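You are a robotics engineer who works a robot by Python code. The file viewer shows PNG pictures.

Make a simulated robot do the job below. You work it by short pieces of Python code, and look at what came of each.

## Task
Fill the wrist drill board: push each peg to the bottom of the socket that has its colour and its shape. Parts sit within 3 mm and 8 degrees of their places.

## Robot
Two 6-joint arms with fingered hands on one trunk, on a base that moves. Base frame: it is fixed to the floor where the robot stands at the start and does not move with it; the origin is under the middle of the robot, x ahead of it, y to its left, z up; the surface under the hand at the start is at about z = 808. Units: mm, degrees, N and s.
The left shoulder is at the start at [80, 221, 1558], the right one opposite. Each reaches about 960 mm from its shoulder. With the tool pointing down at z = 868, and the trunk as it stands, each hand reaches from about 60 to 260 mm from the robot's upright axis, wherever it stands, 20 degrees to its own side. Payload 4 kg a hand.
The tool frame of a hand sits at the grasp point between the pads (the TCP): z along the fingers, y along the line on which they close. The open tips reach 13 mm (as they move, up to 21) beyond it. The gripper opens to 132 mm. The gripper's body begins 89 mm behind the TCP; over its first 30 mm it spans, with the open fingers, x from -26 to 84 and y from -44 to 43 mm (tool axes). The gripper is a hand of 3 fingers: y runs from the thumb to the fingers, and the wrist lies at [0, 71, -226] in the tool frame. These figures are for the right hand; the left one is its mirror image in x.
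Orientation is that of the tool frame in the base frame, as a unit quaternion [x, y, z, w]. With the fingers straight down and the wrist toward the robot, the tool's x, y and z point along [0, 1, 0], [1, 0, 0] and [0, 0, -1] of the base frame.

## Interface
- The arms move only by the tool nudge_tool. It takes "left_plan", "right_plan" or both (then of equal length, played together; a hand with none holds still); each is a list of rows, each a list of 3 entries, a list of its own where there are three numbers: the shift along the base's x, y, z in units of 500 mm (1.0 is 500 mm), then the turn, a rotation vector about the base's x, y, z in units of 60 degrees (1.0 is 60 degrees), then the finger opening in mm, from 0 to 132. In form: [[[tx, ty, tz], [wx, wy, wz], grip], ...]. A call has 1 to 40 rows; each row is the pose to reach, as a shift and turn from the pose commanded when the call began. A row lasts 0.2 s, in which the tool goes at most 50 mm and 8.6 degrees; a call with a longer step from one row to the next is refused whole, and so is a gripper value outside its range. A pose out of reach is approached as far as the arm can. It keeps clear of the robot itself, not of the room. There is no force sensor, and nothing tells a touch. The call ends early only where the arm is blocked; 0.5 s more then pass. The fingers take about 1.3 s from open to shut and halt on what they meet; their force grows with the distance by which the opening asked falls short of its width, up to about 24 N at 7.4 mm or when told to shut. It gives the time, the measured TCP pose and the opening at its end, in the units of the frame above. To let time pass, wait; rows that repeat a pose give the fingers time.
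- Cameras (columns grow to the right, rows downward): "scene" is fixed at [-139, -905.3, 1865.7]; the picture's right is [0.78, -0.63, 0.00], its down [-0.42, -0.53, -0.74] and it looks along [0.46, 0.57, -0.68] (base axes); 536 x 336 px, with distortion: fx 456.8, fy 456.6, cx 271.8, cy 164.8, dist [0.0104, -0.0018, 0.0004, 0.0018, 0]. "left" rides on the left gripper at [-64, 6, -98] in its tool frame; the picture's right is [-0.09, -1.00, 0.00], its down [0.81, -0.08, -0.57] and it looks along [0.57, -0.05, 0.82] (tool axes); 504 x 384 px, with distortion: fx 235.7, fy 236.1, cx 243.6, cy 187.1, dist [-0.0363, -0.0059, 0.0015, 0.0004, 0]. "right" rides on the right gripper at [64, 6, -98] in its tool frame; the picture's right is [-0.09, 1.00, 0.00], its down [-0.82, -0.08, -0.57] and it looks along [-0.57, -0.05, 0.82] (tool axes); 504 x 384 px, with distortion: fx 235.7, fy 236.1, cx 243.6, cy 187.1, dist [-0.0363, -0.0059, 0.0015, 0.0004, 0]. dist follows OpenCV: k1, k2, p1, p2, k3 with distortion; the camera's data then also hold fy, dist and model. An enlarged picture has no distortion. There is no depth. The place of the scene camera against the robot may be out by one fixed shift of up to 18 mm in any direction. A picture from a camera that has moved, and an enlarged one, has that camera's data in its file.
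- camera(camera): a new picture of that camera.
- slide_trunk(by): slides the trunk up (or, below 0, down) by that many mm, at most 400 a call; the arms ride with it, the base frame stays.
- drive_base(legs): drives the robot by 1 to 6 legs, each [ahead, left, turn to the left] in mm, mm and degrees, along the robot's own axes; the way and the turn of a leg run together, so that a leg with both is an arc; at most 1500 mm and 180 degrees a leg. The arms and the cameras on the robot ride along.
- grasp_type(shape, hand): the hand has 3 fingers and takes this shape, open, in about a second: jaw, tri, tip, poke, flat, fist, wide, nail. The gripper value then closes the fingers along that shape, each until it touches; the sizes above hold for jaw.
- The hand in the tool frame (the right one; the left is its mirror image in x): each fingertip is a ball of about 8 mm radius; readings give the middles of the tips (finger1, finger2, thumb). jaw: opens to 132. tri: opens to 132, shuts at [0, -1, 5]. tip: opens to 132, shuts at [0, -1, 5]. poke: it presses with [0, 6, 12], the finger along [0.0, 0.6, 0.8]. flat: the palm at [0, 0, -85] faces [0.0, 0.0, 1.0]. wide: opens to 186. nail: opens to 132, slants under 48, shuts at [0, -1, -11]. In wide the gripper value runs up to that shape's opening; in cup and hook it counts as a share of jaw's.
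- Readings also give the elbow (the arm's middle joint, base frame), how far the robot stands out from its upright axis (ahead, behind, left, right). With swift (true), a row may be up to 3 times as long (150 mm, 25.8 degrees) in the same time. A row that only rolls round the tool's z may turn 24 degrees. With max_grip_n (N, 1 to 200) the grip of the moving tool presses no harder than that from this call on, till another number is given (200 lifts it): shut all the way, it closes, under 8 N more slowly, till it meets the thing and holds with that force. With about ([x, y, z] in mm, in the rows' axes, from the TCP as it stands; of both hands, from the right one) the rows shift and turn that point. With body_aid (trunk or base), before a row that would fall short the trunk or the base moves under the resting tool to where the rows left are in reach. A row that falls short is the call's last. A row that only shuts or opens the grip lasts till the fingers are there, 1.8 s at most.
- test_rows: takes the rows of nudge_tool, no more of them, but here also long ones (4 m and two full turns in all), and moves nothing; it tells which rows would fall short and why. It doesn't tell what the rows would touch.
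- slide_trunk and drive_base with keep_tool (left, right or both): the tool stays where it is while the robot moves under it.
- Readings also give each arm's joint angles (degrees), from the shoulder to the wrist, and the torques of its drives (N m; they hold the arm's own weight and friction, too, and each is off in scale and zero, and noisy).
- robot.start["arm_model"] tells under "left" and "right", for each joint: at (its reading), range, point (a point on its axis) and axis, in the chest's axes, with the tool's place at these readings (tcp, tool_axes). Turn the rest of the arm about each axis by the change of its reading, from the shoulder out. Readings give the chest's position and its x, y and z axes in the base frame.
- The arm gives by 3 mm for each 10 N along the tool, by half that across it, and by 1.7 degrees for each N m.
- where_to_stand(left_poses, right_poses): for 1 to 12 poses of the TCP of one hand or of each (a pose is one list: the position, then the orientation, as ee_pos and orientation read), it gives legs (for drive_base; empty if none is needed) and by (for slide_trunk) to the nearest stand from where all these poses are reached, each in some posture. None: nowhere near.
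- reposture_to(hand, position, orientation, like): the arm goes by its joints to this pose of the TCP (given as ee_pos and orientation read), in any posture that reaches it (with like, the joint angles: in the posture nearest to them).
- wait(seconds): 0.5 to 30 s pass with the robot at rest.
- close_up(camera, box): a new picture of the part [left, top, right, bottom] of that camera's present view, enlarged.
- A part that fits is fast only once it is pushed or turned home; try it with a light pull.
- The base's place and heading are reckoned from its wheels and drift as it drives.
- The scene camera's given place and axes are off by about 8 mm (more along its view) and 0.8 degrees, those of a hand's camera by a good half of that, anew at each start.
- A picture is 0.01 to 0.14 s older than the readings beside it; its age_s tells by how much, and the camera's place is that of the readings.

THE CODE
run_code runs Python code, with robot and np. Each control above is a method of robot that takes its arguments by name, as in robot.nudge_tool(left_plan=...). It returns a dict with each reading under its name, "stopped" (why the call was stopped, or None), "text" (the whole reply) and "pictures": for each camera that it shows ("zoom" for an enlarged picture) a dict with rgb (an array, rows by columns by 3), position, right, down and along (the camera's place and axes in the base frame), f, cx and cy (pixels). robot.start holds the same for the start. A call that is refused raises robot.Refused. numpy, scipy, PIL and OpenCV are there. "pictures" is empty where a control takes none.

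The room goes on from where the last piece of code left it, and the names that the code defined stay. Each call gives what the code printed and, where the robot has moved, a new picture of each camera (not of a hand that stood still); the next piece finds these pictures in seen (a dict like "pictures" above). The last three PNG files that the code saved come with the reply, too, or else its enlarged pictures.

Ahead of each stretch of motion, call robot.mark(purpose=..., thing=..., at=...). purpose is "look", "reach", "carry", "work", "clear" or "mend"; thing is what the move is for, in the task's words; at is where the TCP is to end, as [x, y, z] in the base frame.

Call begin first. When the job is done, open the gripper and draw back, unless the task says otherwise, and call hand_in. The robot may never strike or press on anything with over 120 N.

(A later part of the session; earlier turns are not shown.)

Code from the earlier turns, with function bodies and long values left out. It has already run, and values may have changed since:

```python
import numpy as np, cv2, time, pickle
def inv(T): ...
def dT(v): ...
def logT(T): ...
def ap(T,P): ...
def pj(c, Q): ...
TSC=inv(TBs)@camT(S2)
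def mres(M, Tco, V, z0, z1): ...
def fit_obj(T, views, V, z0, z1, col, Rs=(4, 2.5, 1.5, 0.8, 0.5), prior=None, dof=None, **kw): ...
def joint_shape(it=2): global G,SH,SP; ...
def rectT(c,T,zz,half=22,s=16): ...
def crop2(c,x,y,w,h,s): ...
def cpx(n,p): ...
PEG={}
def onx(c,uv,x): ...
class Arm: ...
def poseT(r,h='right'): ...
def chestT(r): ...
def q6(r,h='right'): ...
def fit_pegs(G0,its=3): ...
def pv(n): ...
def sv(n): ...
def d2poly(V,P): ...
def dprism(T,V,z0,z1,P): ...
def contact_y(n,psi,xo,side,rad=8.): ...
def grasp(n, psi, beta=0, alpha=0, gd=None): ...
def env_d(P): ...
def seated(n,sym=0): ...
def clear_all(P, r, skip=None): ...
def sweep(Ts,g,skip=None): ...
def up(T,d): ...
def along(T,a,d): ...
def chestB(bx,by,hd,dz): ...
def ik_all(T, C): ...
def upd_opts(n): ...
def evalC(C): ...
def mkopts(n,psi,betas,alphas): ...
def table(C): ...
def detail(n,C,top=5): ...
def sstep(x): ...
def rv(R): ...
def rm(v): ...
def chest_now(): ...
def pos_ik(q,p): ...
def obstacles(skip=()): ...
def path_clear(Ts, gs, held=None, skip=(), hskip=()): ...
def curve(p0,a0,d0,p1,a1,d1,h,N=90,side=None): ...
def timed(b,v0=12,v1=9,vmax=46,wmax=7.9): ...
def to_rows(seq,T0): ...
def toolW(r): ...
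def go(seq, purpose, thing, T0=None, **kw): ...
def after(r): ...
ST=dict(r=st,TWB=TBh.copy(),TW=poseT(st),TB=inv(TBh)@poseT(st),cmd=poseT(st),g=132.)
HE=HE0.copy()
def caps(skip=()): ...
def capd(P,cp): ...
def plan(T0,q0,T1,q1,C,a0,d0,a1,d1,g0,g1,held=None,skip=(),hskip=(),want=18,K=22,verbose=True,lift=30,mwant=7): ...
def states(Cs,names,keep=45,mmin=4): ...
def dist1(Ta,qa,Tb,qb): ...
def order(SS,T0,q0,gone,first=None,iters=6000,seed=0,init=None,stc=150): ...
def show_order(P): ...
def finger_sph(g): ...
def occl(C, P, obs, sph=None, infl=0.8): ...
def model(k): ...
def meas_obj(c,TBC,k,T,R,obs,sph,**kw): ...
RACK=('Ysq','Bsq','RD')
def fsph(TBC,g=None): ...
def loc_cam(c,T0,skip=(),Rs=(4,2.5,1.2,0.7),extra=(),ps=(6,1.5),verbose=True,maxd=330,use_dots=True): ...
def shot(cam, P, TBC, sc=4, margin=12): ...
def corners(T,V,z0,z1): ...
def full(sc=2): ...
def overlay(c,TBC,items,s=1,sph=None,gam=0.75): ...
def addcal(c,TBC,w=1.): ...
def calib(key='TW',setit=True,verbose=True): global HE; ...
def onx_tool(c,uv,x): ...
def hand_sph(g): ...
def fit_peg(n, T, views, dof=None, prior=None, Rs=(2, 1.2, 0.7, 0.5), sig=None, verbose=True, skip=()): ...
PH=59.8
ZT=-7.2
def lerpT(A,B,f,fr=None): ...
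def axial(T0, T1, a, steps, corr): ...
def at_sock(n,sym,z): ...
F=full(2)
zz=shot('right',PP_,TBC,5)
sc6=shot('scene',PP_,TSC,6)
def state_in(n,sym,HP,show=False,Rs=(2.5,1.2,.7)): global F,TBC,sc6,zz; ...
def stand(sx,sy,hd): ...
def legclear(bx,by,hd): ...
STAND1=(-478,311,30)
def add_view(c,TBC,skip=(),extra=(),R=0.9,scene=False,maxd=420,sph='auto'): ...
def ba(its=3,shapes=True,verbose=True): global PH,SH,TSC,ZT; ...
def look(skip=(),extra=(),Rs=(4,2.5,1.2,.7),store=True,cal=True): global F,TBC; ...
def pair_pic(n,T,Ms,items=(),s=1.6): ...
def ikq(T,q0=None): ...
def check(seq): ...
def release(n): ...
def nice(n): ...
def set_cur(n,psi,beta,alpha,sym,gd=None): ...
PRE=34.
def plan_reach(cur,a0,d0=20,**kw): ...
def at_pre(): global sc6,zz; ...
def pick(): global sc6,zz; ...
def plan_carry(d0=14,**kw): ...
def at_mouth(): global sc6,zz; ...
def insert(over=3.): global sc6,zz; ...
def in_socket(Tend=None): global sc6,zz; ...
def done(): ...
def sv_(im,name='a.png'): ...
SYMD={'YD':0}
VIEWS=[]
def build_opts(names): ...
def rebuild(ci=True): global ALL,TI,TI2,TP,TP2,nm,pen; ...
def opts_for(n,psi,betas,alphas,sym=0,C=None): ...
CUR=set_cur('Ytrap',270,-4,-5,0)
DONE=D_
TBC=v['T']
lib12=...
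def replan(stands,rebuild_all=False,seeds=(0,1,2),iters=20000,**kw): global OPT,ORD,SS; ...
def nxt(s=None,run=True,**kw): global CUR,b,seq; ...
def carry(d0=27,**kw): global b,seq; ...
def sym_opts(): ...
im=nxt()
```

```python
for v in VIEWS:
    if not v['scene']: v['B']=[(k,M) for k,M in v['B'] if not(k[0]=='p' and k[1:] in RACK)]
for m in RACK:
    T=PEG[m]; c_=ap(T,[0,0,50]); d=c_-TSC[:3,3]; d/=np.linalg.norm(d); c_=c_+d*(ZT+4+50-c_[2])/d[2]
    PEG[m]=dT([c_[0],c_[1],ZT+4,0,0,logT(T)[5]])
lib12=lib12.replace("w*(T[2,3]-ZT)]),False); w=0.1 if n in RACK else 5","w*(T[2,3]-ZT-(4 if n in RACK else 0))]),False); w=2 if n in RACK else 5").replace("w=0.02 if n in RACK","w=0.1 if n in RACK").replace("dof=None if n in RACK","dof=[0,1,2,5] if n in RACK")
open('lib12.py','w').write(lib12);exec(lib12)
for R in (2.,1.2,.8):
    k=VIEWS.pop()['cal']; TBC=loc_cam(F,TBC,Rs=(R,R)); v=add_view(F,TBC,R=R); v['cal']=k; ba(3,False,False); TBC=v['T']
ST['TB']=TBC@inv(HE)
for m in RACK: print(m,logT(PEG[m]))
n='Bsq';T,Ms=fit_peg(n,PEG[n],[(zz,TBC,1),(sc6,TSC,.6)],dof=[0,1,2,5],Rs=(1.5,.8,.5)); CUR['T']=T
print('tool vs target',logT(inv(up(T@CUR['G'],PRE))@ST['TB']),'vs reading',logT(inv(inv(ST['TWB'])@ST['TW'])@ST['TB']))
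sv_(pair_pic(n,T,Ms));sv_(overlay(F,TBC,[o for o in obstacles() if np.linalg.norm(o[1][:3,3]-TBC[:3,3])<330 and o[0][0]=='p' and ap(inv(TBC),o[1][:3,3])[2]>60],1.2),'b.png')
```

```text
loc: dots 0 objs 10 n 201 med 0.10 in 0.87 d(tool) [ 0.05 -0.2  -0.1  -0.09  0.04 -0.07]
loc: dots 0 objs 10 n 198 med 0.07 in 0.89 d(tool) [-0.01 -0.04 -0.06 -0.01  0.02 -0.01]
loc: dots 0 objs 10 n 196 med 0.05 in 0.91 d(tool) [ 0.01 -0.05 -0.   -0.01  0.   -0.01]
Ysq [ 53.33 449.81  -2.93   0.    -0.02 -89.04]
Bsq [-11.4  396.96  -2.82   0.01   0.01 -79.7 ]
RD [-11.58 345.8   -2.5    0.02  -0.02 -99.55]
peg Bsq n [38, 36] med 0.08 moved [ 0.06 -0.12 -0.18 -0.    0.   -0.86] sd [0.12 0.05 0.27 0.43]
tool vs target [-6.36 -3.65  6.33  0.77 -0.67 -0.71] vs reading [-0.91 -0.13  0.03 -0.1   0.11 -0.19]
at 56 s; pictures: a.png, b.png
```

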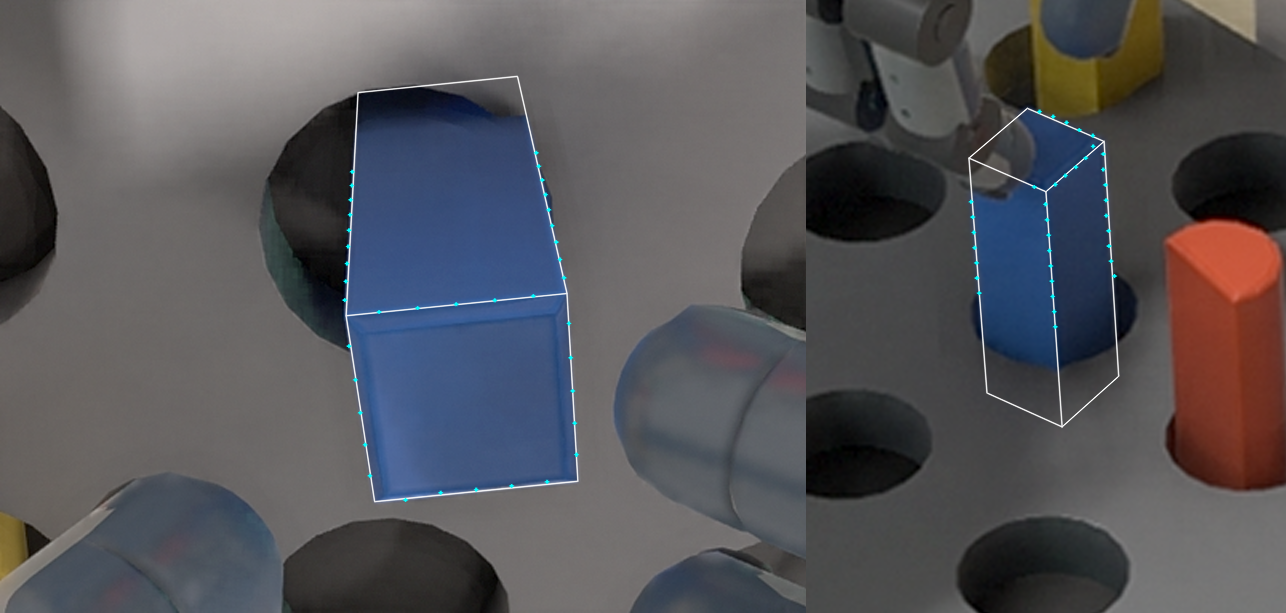

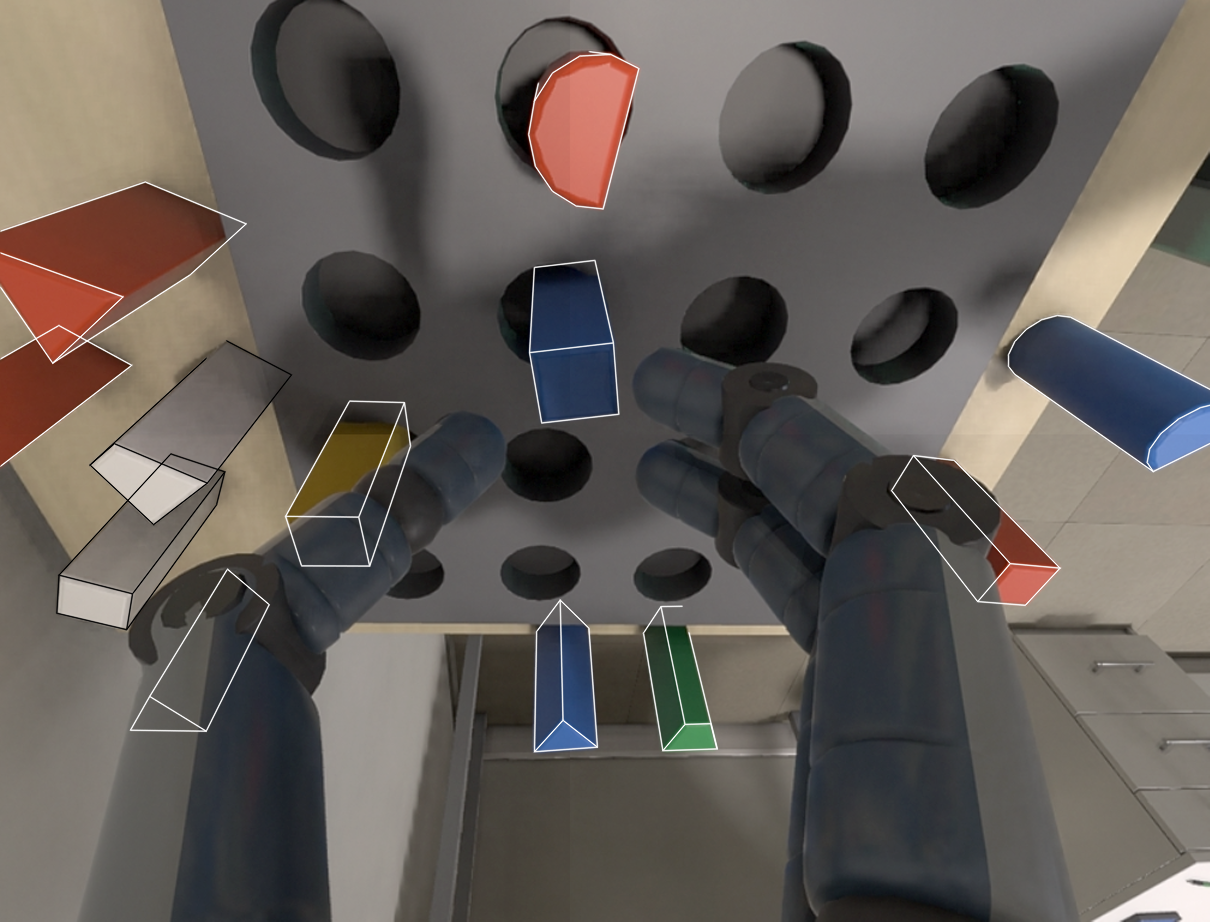

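```python
lib12=lib12.replace("def pick():","def pick(F_=7):").replace("Ts=axial(ST['TB'],Tg,Z_,[.3,.7,1,1],[1,1,1,1])","lat=np.linalg.norm((Tg[:3,3]-ST['TB'][:3,3])[:2]); Ts=axial(ST['TB'],Tg,Z_,[.3,.7,1,1] if lat<4 else [.12,.4,.75,1,1],[1]*5)").replace("[(Tg,0)],'reach',nice(n));","[(Tg,0)],'reach',nice(n),max_grip_n=F_);")
open('lib12.py','w').write(lib12);exec(lib12)
sv_(pick(7))
```

```text
t 58.1 lag(tool) [ 0.    3.1   1.41 -0.28  0.14 -0.03] open 16.3 q [ -39.4   31.4   43.   -19.4  -42.1 -146.5] chest z 1516.6
[[12.1, 15.6, 4.9], [-12.4, 17.3, 5.1], [0.0, -16.4, 3.7]] w 18.5
loc: dots 0 objs 8 n 145 med 0.07 in 0.90 d(tool) [-0.49  0.28 -0.33  0.18  0.02 -0.14]
tool vs target [-0.67 -1.49  1.28 -0.03 -0.1  -0.2 ]
peg Bsq n [30, 27] med 0.05 moved [-0.04  0.72  0.63  1.32  1.18  3.88] sd [0.28 0.13 0.17 0.27 0.57 0.47]
in hand [ 1.07  1.29 -1.92  1.34 -0.8  -3.75]
at 58 s; pictures: scene, right, a.png
```

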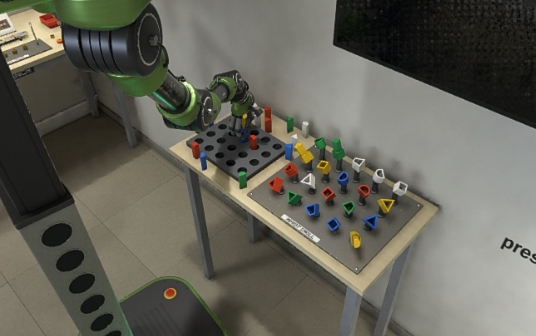

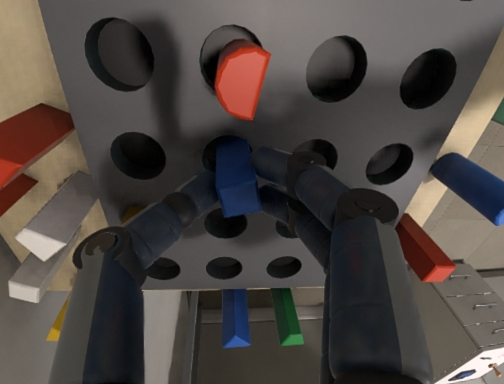

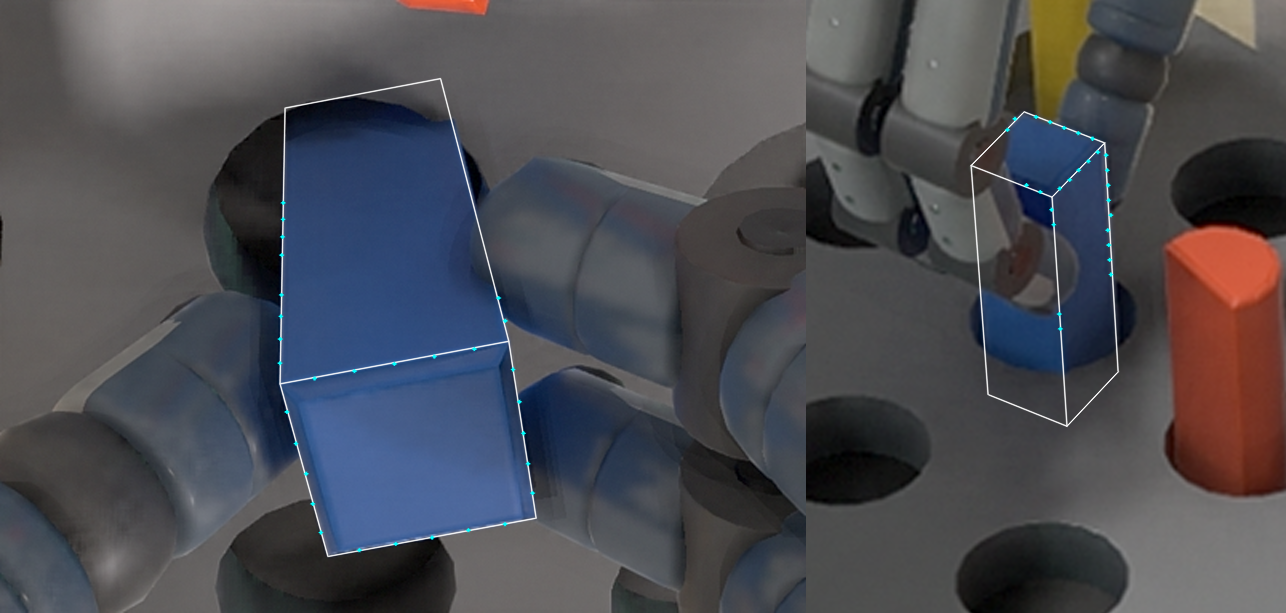

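```python
sym_opts(); im=carry()
if im is not None: sv_(im); print(ST['r']['right_fingertips'])
```

```text
0 [39. 34.] [ 44. -11.  88.  80. -47. 116.] (10, 'sBsq')
90 [18. 23.] [ 48.  -1.  78.  71. -97.  39.] (10, 'sBsq')
180 [14. 20.] [  41.   -0.   85.   26. -101.  -36.] (10, 'sBsq')
270 [43. 43.] [  36.  -10.   96.    8.  -55. -105.] (10, 'sBsq')
margins 43 43
plan L 575 (direct 521) rot 126 (direct 125) margin 23 minJ6 42 reach 0.0 low [(16.7, 'hsRtri', 52), (17.6, 'hpRD', 15), (17.9, 'hsBsq', 88)] ends [(-10.0, 'henv'), (9.0, 'hsBsq'), (17.9, 'env')] q1 [  36.26   -9.7    95.58    7.65  -55.   -105.37]
20 rows ok
t 62.8 lag(tool) [ 2.08 -1.28 -3.85 -0.07  0.04  0.05] open 14.0 q [  36.4   -9.6   95.9    7.6  -55.4 -105.4] chest z 1515.7
loc: dots 14 objs 9 n 203 med 0.08 in 0.96 d(tool) [-1.19 -0.32 -0.59 -0.1   0.13 -0.11]
peg Bsq n [47, 0] med 0.06 moved [ 1.5  -0.5  -0.19 -1.78 -2.7   1.03] sd [0.21 0.07 0.29 0.14 0.32 0.47]
peg in socket [ 0.85 -0.44 11.31 -1.84 -2.6   0.84]
[[12.1, 15.6, 4.9], [-12.7, 16.1, 4.8], [0.0, -16.4, 3.7]]
at 63 s; pictures: scene, right, a.png
```

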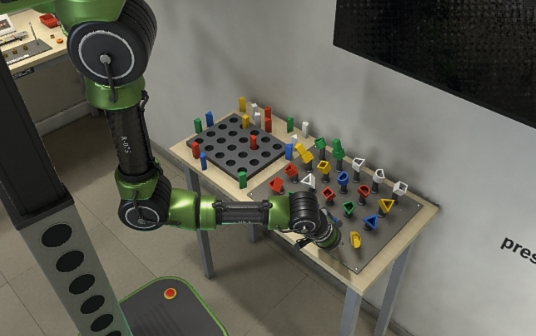

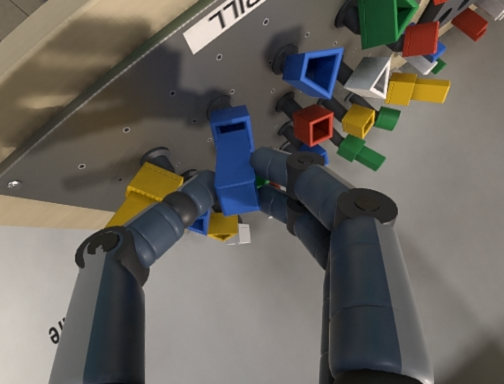

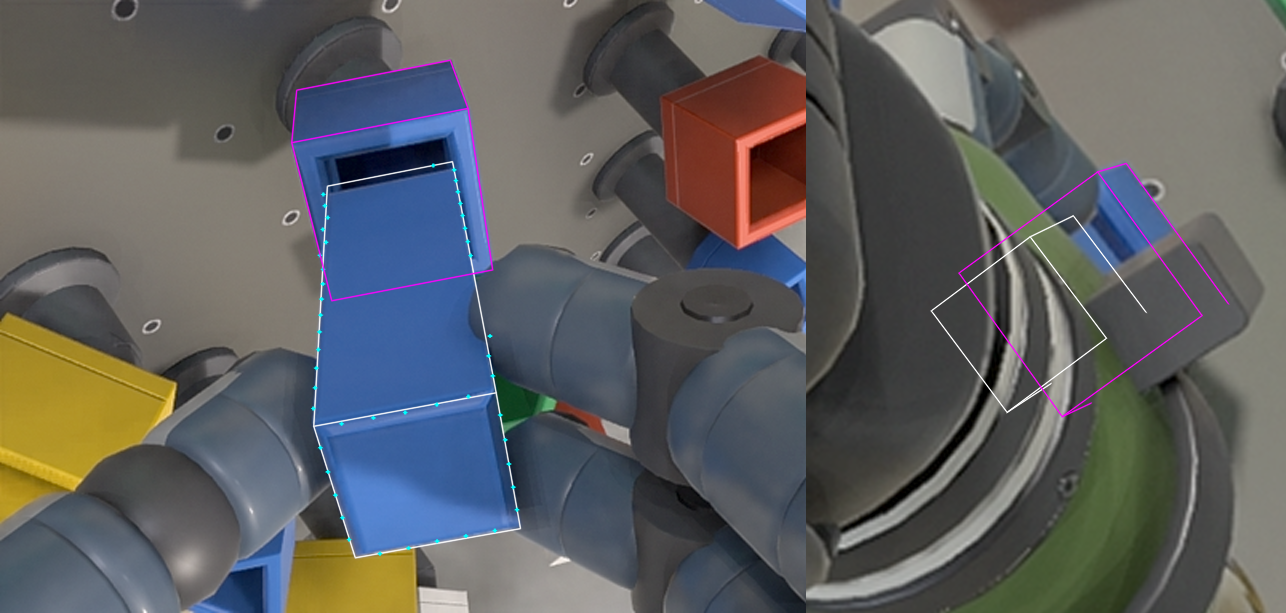

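```python
def refit(T0=None,Rs=(2.5,1.5,.8,.5),sig=(2,2,1,4,4,4),scw=.6):
    n=CUR['n']; T,Ms=fit_peg(n,CUR['T'] if T0 is None else T0,[(zz,TBC,1),(sc6,TSC,scw)],Rs=Rs,sig=np.array(sig,float)); CUR['HP']=inv(ST['TB'])@T; CUR['T']=T
    print('peg in socket',logT(inv(at_sock(n,CUR['sym'],0))@T)); return pair_pic(n,T,Ms,[('s'+n,*model('s'+n))],s=2.2)
sv_(refit())
```

```text
peg Bsq n [51, 0] med 0.02 moved [-0.41 -0.02  0.   -0.05  1.41  0.22] sd [0.16 0.06 0.3  0.11 0.16 0.39]
peg in socket [-0.29 -0.5  11.27 -1.91 -1.19  1.03]
at 63 s; pictures: a.png
```

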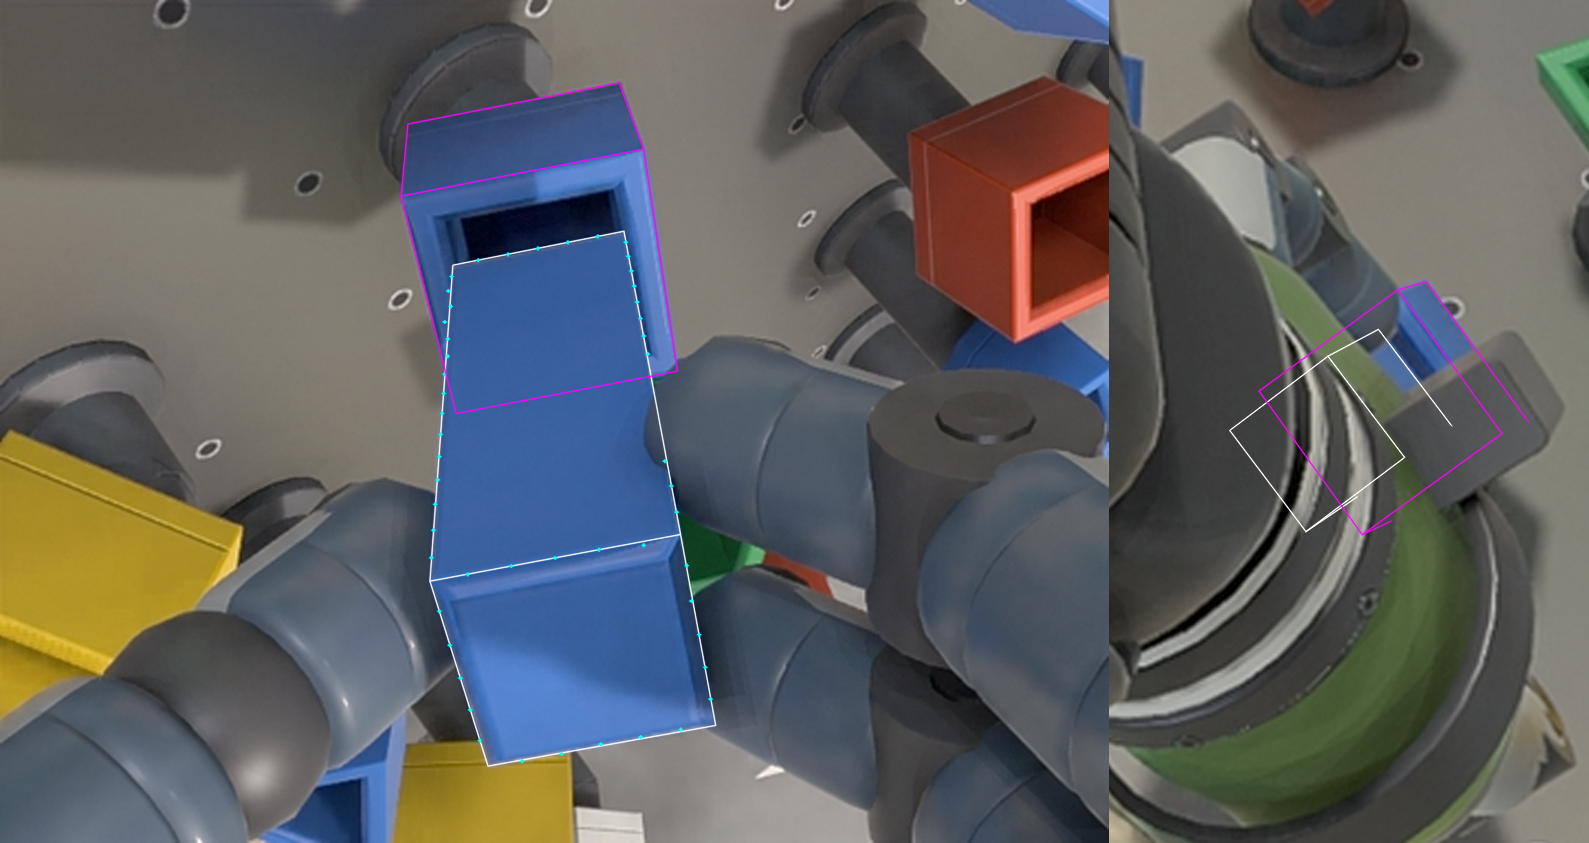

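```python
lib13=r'''
def score(T,Ms,views,n):
    return sum(w*(M['w']*np.exp(-(mres(M,inv(t)@T,pv(n),0,PH)/.15)**2)).sum() for M,(c,t,w) in zip(Ms,views) if M is not None)
def fit_multi(n,T0,views,sig,starts=((0,0,0),(2.5,0,0),(-2.5,0,0),(0,2.5,0),(0,-2.5,0))):
    pv_=dT([0,0,46,0,0,0]); L=[]
    for s in starts:
        for Rs in (((2.5,1.5,.8,.5),(1.2,.8,.5)) if s==(0,0,0) else ((1.8,1,.6,.5),)):
            T,Ms=fit_peg(n,T0@pv_@dT([0,0,0,*s])@inv(pv_),views,Rs=Rs,sig=np.array(sig,float),verbose=False); L.append((score(T,Ms,views,n),T))
    L.sort(key=lambda x:-x[0]); T,Ms=fit_peg(n,L[0][1],views,Rs=(.6,.5),sig=np.array(sig,float))
    print('scores',[round(x[0]) for x in L],'moved',logT(inv(T0@pv_)@T@pv_)); return T,Ms
def at_mouth():
    global zz,sc6
    n=CUR['n'];HP=CUR['HP']; look(skip=('p'+n,),extra=[('p'+n,ST['TB']@HP,pv(n),0,PH)]); Tp=ST['TB']@HP
    P=np.r_[corners(Tp,pv(n),0,PH),corners(*model('s'+n))]; zz=shot('right',P,TBC,5);sc6=shot('scene',P,TSC,6)
    T,Ms=fit_multi(n,Tp,[(zz,TBC,1),(sc6,TSC,.6)],[1.5,1.5,.6,3,3,3]); CUR['HP']=inv(ST['TB'])@T; CUR['T']=T
    print('peg in socket',logT(inv(at_sock(n,CUR['sym'],0))@T)); return pair_pic(n,T,Ms,[('s'+n,*model('s'+n))])
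'''
open('lib13.py','w').write(lib13);exec(lib13)
sv_(insert())
```

```text
t 64.9 lag(tool) [ 0.22 -0.93 -5.27 -0.05  0.3  -0.1 ] open 15.3 q [ 30.8  -7.8  89.9   2.  -50.2 -96.2] chest z 1517.1
dtq [-1.7   1.38  0.33 -1.29  0.57  0.03  0.  ] give [-1.85  0.35 -1.42]
loc: dots 11 objs 12 n 236 med 0.07 in 0.97 d(tool) [ 0.45 -1.05 -0.4   0.09  0.04  0.01]
tool vs target [-0.08 -0.24 -1.27  0.2   0.18 -0.04]
peg Bsq n [30, 0] med 0.06 moved [-0.2  -0.37  0.97 -0.6  -1.02  2.32] sd [0.57 0.18 0.56 0.39 0.73 0.69]
PEG IN SOCKET [  0.46  -0.2  -23.77  -0.42  -1.21   2.37]
at 65 s; pictures: scene, right, a.png
```

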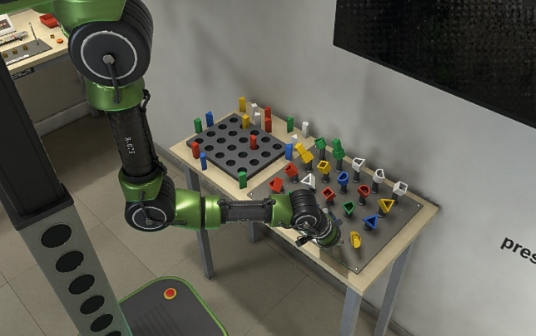

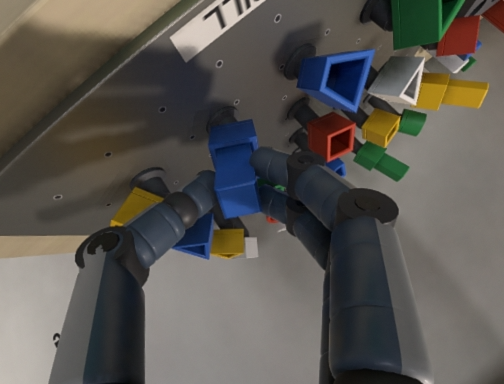

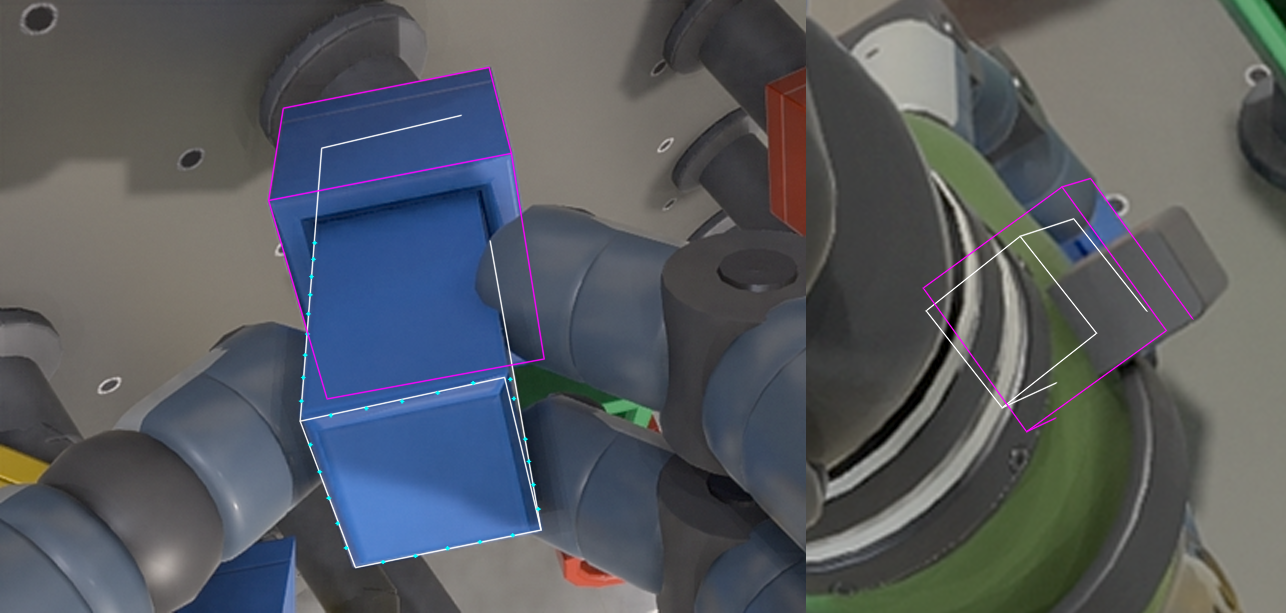

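```python
done(); im=nxt()
if im is not None: sv_(im)
def verify(names,views=None,pic=False):
    ims=[]
    for n in names:
        T0=seated(n,SYMD[n]); c=shot('scene',np.r_[corners(T0,pv(n),0,PH),corners(*model('s'+n))],TSC,6); L=[]
        for dz in (0,2.5,5):
            T,Ms=fit_peg(n,T0@dT([0,0,dz,0,0,0]),[(c,TSC,1)],Rs=(1.5,1,.7),sig=np.array([.2,.2,10,.4,.4,1]),verbose=False); L.append((score(T,Ms,[(c,TSC,1)],n),T,Ms))
        s_,T,Ms=max(L,key=lambda x:x[0]); print(n,'score %.0f'%s_,logT(inv(at_sock(n,SYMD[n],0))@T))
        im=overlay(c,TSC,[('p'+n,T,pv(n),0,PH,Ms[0]),('s'+n,*model('s'+n))],2.4); u=(pj(c,ap(inv(TSC)@T,[0,0,25]))*2.4).astype(int); im=cv2.copyMakeBorder(im,200,200,200,200,0); ims.append(im[u[1]+20:u[1]+380,u[0]+20:u[0]+380])
    return ims
ims=verify(list(DONE)); sv_(np.hstack(ims),'b.png')
```

```text
t 66.2 lag(tool) [ 0.17 -0.41 -1.95 -0.14  0.24  0.05] open 32.8 q [ 30.6  -7.7  89.7   2.  -49.9 -95.9] chest z 1516.4
plan L 554 (direct 500) rot 81 (direct 80) margin 22 minJ6 50 reach 0.0 low [(11.5, 'iBsq', 12), (24.4, 'pGD', 67), (24.5, 'pBD', 88)] ends [(5.3, 'iBsq'), (8.5, 'sBsq'), (13.0, 'pBD')] q1 [-56.19  12.75  76.55 -35.99 -91.36 -86.96]
BD 16 rows ok
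t 70.0 lag(tool) [ 2.91  0.08 -1.04 -0.1   0.16  0.  ] open 26.6 q [-56.2  12.5  77.  -36.  -91.3 -86.9] chest z 1516.1
loc: dots 0 objs 4 n 93 med 0.05 in 0.95 d(tool) [ 1.64  0.85 -0.45  0.01  0.3   0.08]
peg BD n [32, 49] med 0.04 moved [-0.03  0.01  0.    0.   -0.   -0.61] sd [0.08 0.05 0.31]
tool vs target [ 2.94  0.37 -0.42  0.09  0.19 -0.68]
clear [(17.7, 'env'), (21.8, 'pRsq')]
YD score 5 [  0.1   -0.26 -16.39  -0.15  -0.08   0.09]
Ytrap score 24 [  0.08   0.4  -22.33  -0.56  -0.09   0.92]
Gsq score 28 [  0.13  -0.04 -22.93  -0.11  -0.24   3.11]
Bsq score 9 [ -0.03   0.53 -21.11   0.21   0.13   1.36]
at 70 s; pictures: scene, right, a.png, b.png
```

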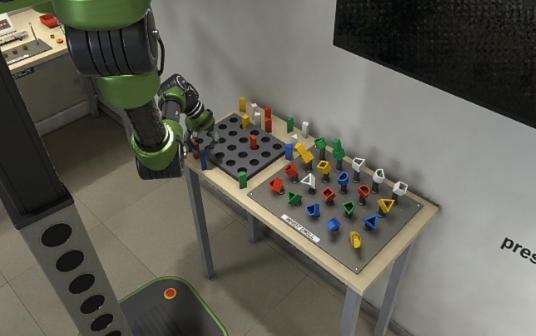

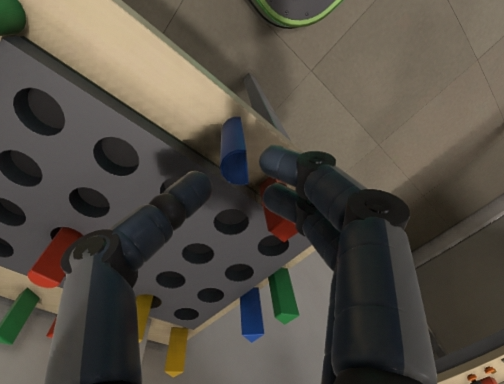

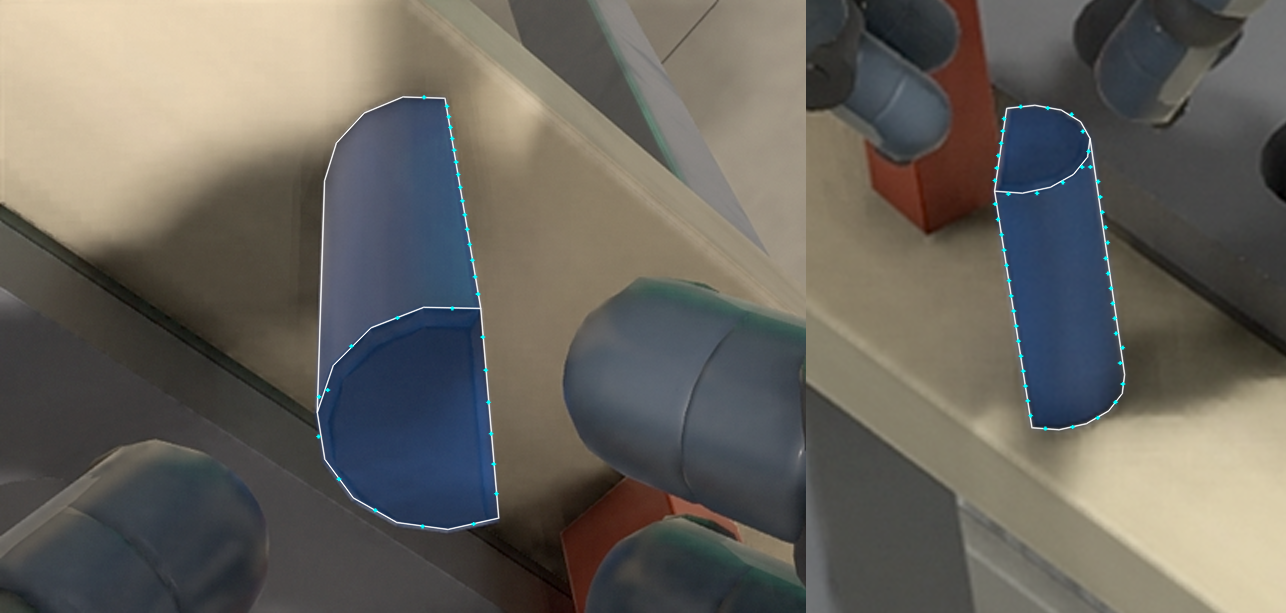

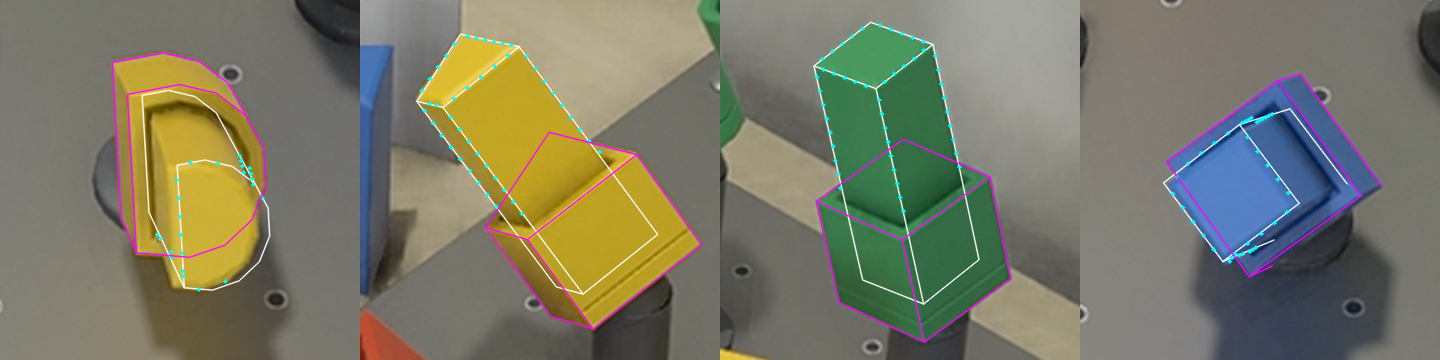

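```python
lib13+=r'''
SEEN={}
def check_in(c=None,T=None,scene=True,maxd=260):
    c=F if c is None else c; T=TBC if T is None else T; out=[]
    for n in DONE:
        T0=seated(n,SYMD[n]); Q=ap(inv(T)@T0,[0,0,50]); u=pj(c,Q)
        if Q[2]<40 or np.linalg.norm(Q)>maxd or not(0<u[0]<c['rgb'].shape[1] and 0<u[1]<c['rgb'].shape[0]): continue
        if not occl(T[:3,3],ap(T0,[[0,0,58]]),obstacles(('i'+n,'s'+n,'p'+CUR['n'])),fsph(T))[0]: continue
        z=shot('right',corners(T0,pv(n),20,PH),T,5); vs=[(z,T,1)]
        if scene: vs.append((shot('scene',corners(T0,pv(n),0,PH),TSC,6),TSC,.6))
        L=[]
        for dz,lean in ((0,0),(0,1),(3,1),(6,1)):
            g=T0[:3,:3].T@[0,0,-1.]; w=np.cross([0,0,1],g); w=w/np.linalg.norm(w)*2.2*lean*(T0[2,2]<.9)
            T1,Ms=fit_peg(n,T0@dT([0,0,11,*w])@dT([0,0,dz-11,0,0,0]),vs,Rs=(2,1.2,.7,.5),sig=np.array([.6,.6,10,1.5,1.5,3]),verbose=False,skip=('p'+CUR['n'],)); L.append((score(T1,Ms,vs,n),T1,Ms))
        s_,T1,Ms=max(L,key=lambda x:x[0]); v=logT(inv(at_sock(n,SYMD[n],0))@T1); SEEN.setdefault(n,[]).append((s_,v)); print('  in:',n,'score %.0f'%s_,v); out.append((n,z,T1,Ms))
    return out
'''
open('lib13.py','w').write(lib13);exec(lib13)
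i1=pick(10); v=logT(CUR['HP']@CUR['G'])
if np.abs(v[3:]).max()<12 and ST['r']['right_opening']>6:
    im=carry()
    if im is not None: sv_(np.vstack([i1,im])); check_in()
else: sv_(i1)
```

```text
t 72.4 lag(tool) [ 2.43  1.24 -0.91 -0.06  0.44 -0.32] open 14.7 q [-56.1  14.2  68.6 -36.  -86.3 -82.8] chest z 1516.1
[[12.5, 12.9, 5.2], [-12.5, 13.6, 5.3], [0.5, -16.1, 2.8]] w 16.3
loc: dots 0 objs 4 n 88 med 0.04 in 0.98 d(tool) [ 1.68 -0.06  0.75  0.08  0.15 -0.02]
tool vs target [-0.59  0.28  1.26  0.09  0.2  -0.41]
peg BD n [28, 40] med 0.05 moved [0.14 0.04 0.52 0.67 0.59 2.5 ] sd [0.22 0.08 0.3  0.17 0.22 0.5 ]
in hand [ 0.8  -0.03 -1.81  0.58 -0.61 -2.12]
margins 40 45
plan L 501 (direct 465) rot 46 (direct 46) margin 22 minJ6 75 reach 0.0 low [(21.4, 'henv', 12), (22.1, 'hsBD', 88), (25.0, 'hsWtri', 75)] ends [(-1.1, 'henv'), (9.0, 'hsBD'), (22.1, 'pRsq')] q1 [ -1.08  14.1   81.13 -34.31 -75.15 -89.62]
15 rows ok
t 75.9 lag(tool) [ 2.21 -1.25 -1.83 -0.2   0.31 -0.2 ] open 14.4 q [ -1.3  14.1  81.6 -34.2 -75.5 -89.5] chest z 1516.5
loc: dots 21 objs 15 n 311 med 0.10 in 0.92 d(tool) [-0.02  0.16 -0.34  0.05  0.02  0.05]
peg BD n [42, 37] med 0.04 moved [ 0.01  0.    0.02  0.    0.01 -0.01] sd [0.1  0.04 0.16 0.09 0.15 0.31]
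scores [45, 44, 44, 44, 44, 35] moved [ 0.09  0.1   0.35  0.16 -0.06 -1.17]
peg in socket [-1.34 -0.52 10.12 -0.04  0.37 -1.32]
  in: Ytrap score 39 [ -2.43   1.18 -22.64   1.22   4.78   0.9 ]
at 76 s; pictures: scene, right, a.png
```

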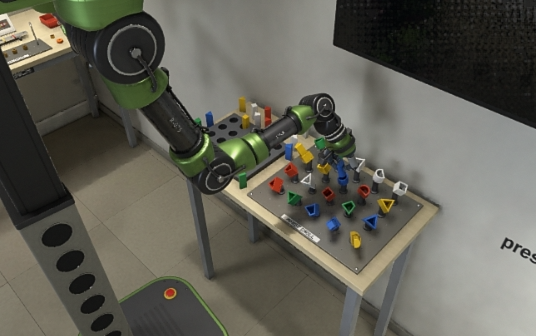

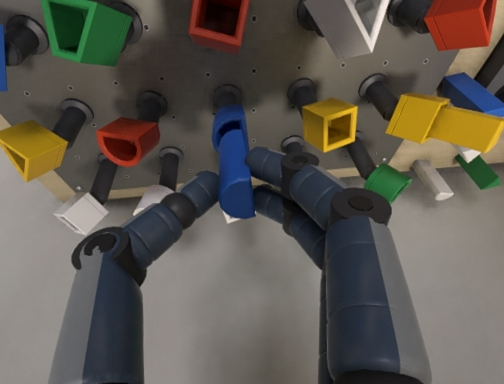

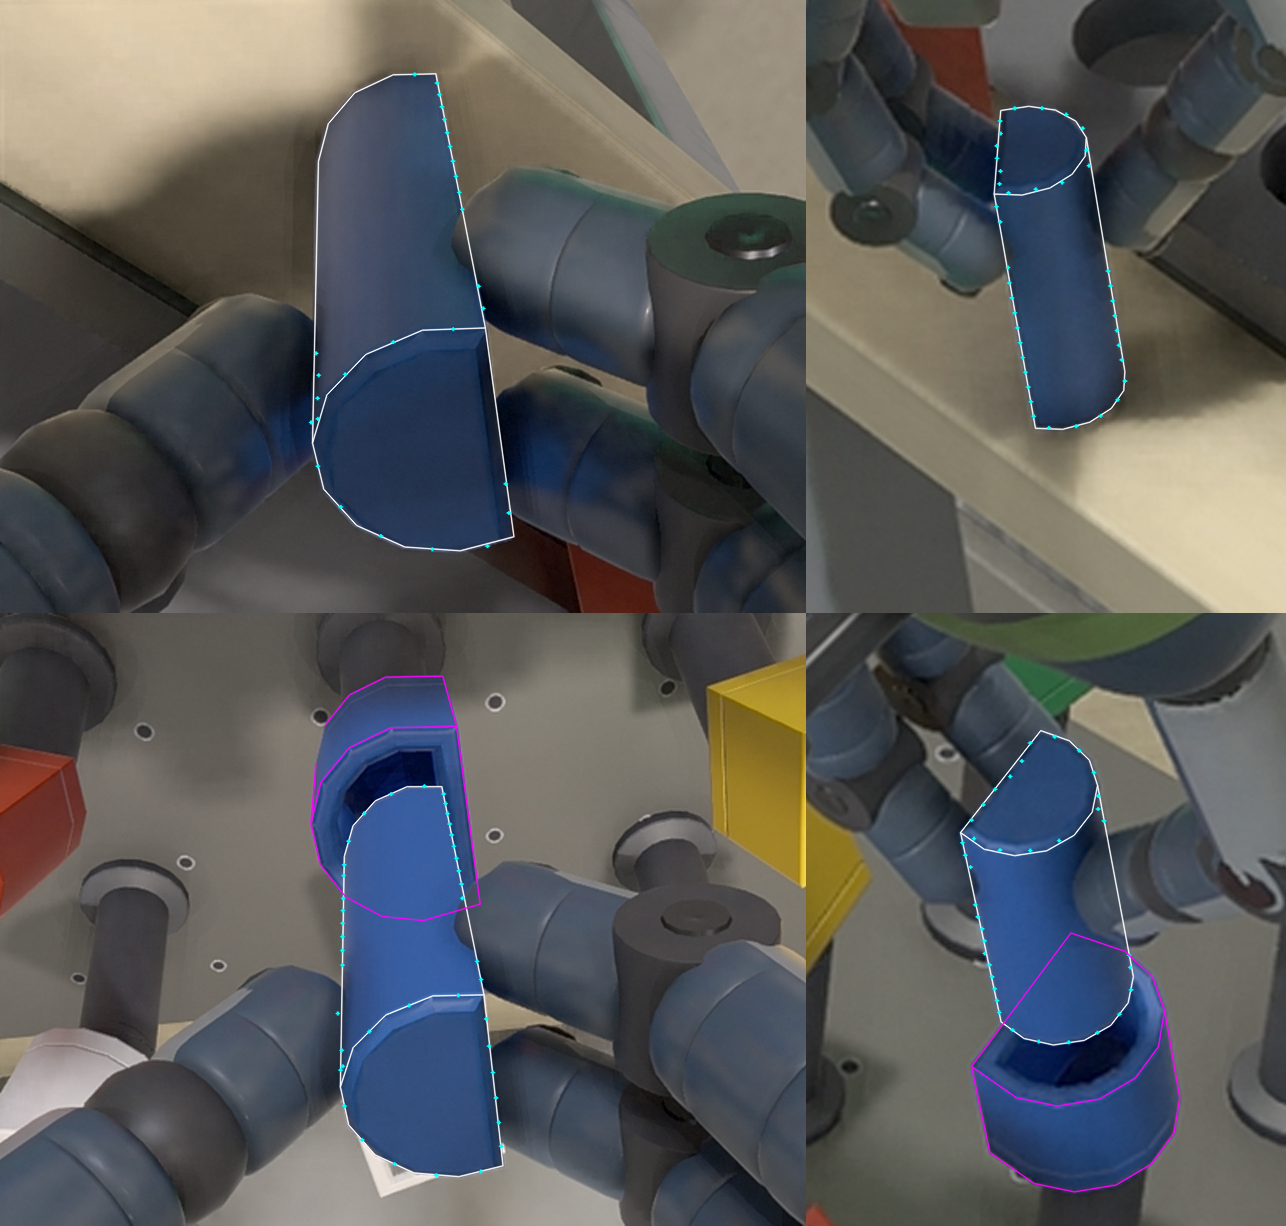

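```python
def seated_ok(): return CUR['v'][2]<-22.0 and np.abs(CUR['v'][3:5]).max()<4
im=insert(); sv_(im); o_=check_in()
if o_: sv_(np.hstack([overlay(z_,TBC,[('p'+n_,T_,pv(n_),0,PH,M_[0]),('s'+n_,*model('s'+n_))],1.3) for n_,z_,T_,M_ in o_]),'b.png')
```

```text
t 77.8 lag(tool) [ 0.42 -0.79 -4.26 -0.08  0.25  0.15] open 14.9 q [ -1.5  16.2  73.2 -35.5 -70.  -86.6] chest z 1517.1
dtq [-0.54  0.12  0.16 -0.87  0.4   0.07  0.01] give [-1.79  0.46 -2.43]
loc: dots 15 objs 12 n 246 med 0.06 in 0.99 d(tool) [ 1.57 -0.02 -0.4   0.11 -0.04 -0.06]
tool vs target [-0.24  0.25 -2.52  0.17 -0.12  0.24]
peg BD n [29, 23] med 0.04 moved [ 0.12  0.07  0.2   0.02 -1.04  0.36] sd [0.21 0.08 0.2  0.19 0.53 0.4 ]
PEG IN SOCKET [  0.3    0.18 -23.28   0.19  -0.94   0.11]
at 78 s; pictures: scene, right, a.png
```

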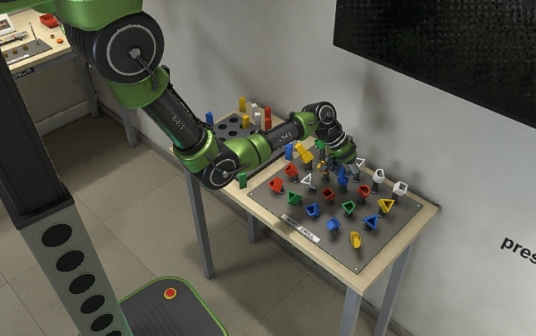

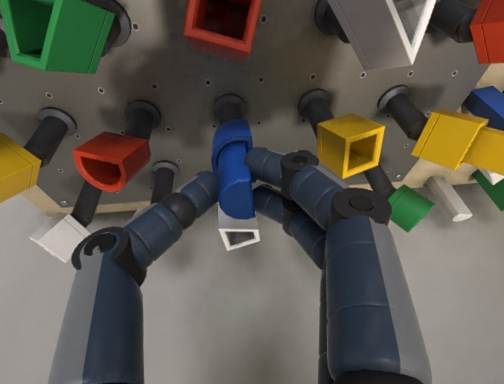

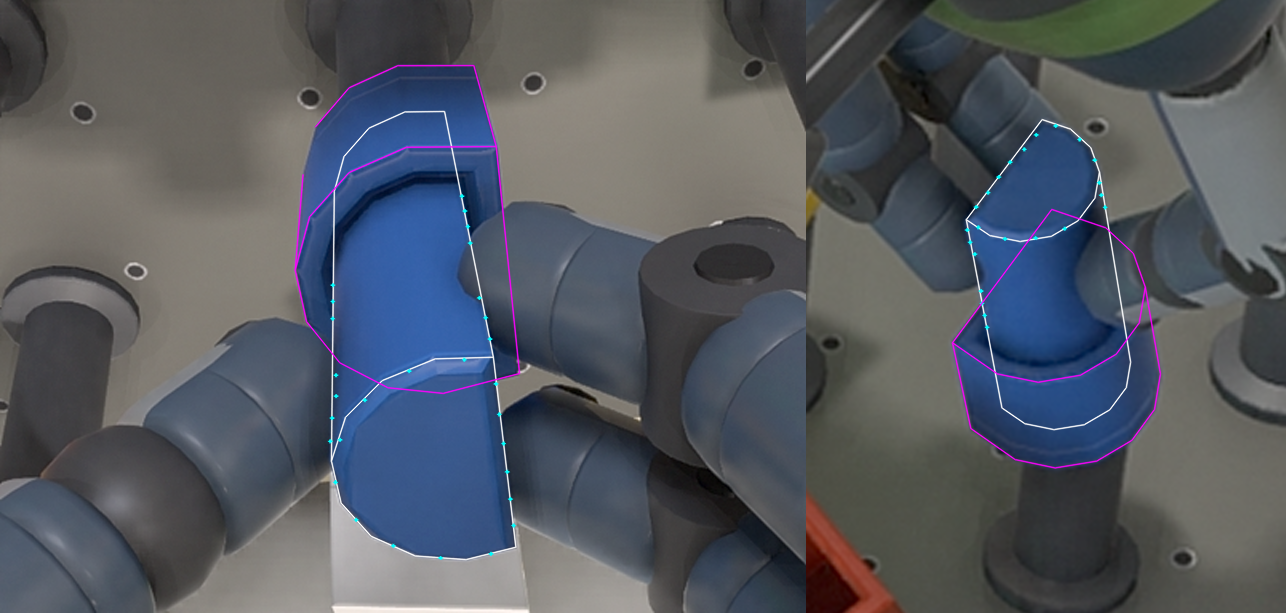

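```python
done(); calib(); ba(2,True)
replan([chest_now(),chestB(*STAND1,0)],True)
```

```text
t 79.1 lag(tool) [ 1.87  0.13 -2.04 -0.11  0.38  0.05] open 31.7 q [ -1.5  16.2  72.9 -35.6 -69.9 -86.4] chest z 1516.5
TW HE [ 5.27  4.82 -0.65  0.18 -0.08  0.17] TWB [ 616.38 -248.03  808.93   -0.01    0.02    7.05] rms [0.49 0.72 0.51 0.08 0.07 0.08]
BA med 0.062 ZT -7.46 PH 60.09 SH 28.85 {'sq': [18.87], 'tri': [26.61], 'trap': [23.71, 10.75, 20.84], 'D': [12.39, 4.26]} {'sq': [27.93], 'tri': [42.36], 'trap': [36.02, 17.47, 29.96], 'D': [12.32, 4.24, 4.6]}
{}
21060.07693476984
Btrap st 0 psi 90 b 0 a -4 sym 0 m 11 [-26  43  21 -40 -63 -82] [ 27 -17  90  79 -58  49] env 18 36 ['YD'] []
RD st 0 psi 0 b 0 a -4 sym 0 m 18 [-29  31  45  36 -60 107] [ 25  33  43  54 -90  54] env 19 76 ['Bsq'] []
Rtri st 1 psi 90 b 0 a -4 sym 0 m 20 [  6  17  57  35 -86  69] [-34 -31  98 -14 -83  91] env 14 26 [] []
Rsq st 1 psi 90 b 0 a -4 sym 0 m 11 [-30  -1  81  32 -96  63] [ 77 -21 104   4 -92 -33] env 18 57 [] []
Gtri st 1 psi 210 b -10 a -4 sym 240 m 14 [  1  21  50 -33 -90 -41] [ 59 -44 107  17 -56  16] env 15 34 [] []
GD st 1 psi 0 b 10 a -4 sym 0 m 7 [  20  -29  102   26 -100   28] [   4   10   66  -66  -89 -102] env 20 46 [] []
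Wsq st 1 psi 180 b 0 a -4 sym 0 m 7 [-13  28  41 -39 -59 -95] [  79   29   48   14  -62 -164] env 17 30 [] []
Ytri st 1 psi 210 b -10 a -4 sym 0 m 6 [-17  34  29 -43 -55 -74] [  93   15   63   30  -61 -166] env 22 68 [] []
Rtrap st 1 psi 270 b 0 a -4 sym 0 m 25 [ -8  31  35 -38 -72 -73] [ -1 -25 103  -8 -83  71] env 12 47 ['Wsq'] []
Gtrap st 1 psi 90 b -10 a -4 sym 0 m 7 [-24  13  62  35 -56 130] [  88   -6   91    2 -103  -43] env 16 57 [] []
WD st 1 psi 180 b -15 a -4 sym 0 m 13 [  7  16  58 -37 -86 -44] [ 74  34  36  49 -96  86] env 8 9 [] []
Ysq st 1 psi 0 b 0 a -4 sym 0 m 26 [ -5   9  69  34 -61 111] [ 45 -18 105  24 -80  62] env 19 76 [] []
Wtrap st 1 psi 90 b 0 a -4 sym 0 m 23 [  1  22  50  36 -82  71] [  46    2   89  -33  -74 -106] env 14 8 ['Rtri', 'Ysq'] []
Wtri st 1 psi 210 b 0 a -4 sym 0 m 25 [  10    1   78  -35  -65 -106] [ 17 -36 101 -81 -52 -59] env 18 57 [] []
Btri st 1 psi 210 b 0 a 2 sym 240 m 9 [-35  22  48 -44 -75 -77] [  95   23   49   -3 -101  -80] env 18 53 ['Gtrap'] []
at 79 s; pictures: scene, right
```

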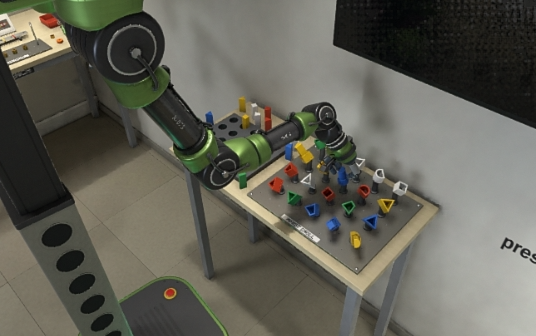

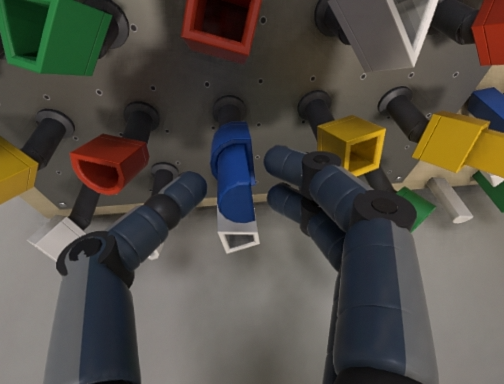

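```python
opts_for('Btrap',90,(-5,),(-4,))
im=nxt(dict(n='Btrap',psi=90,beta=-5,alpha=-4,sym=0))
if im is not None: sv_(im); check_in()
```

```text
Btrap 90 -5 -4 [27. 41. 49. 41.] [-25.  34.  37. -39. -64. -85.] [ 28. -15.  90.  75. -63.  55.] [ 32. -19.  98.  73. -67.  58.] (13, 'sYtrap') (14, 'sBtrap')
plan L 303 (direct 235) rot 30 (direct 29) margin 33 minJ6 70 reach 0.0 low [(9.0, 'iBD', 12), (19.0, 'iYtrap', 81), (26.7, 'pBtrap', 88)] ends [(4.1, 'iBD'), (9.2, 'sBD'), (13.4, 'pBtrap')] q1 [-25.22  30.58  49.55 -36.43 -71.09 -90.43]
Btrap 11 rows ok
t 81.8 lag(tool) [ 2.73  1.05 -0.54  0.    0.32  0.13] open 29.0 q [-25.3  30.5  49.3 -36.7 -70.9 -90.1] chest z 1516.6
loc: dots 5 objs 9 n 233 med 0.05 in 0.95 d(tool) [ 0.73 -0.61  0.52  0.2   0.15  0.08]
peg Btrap n [54, 37] med 0.07 moved [ 0.11  0.08  0.   -0.   -0.    0.56] sd [0.07 0.06 0.42]
tool vs target [ 1.52 -0.56  1.53  0.38  0.06  0.7 ]
clear [(13.8, 'sYtrap'), (17.5, 'iYtrap'), (17.9, 'env')]
  in: Ytrap score 42 [  0.     0.59 -22.3    0.2    0.82   0.04]
at 82 s; pictures: scene, right, a.png
```

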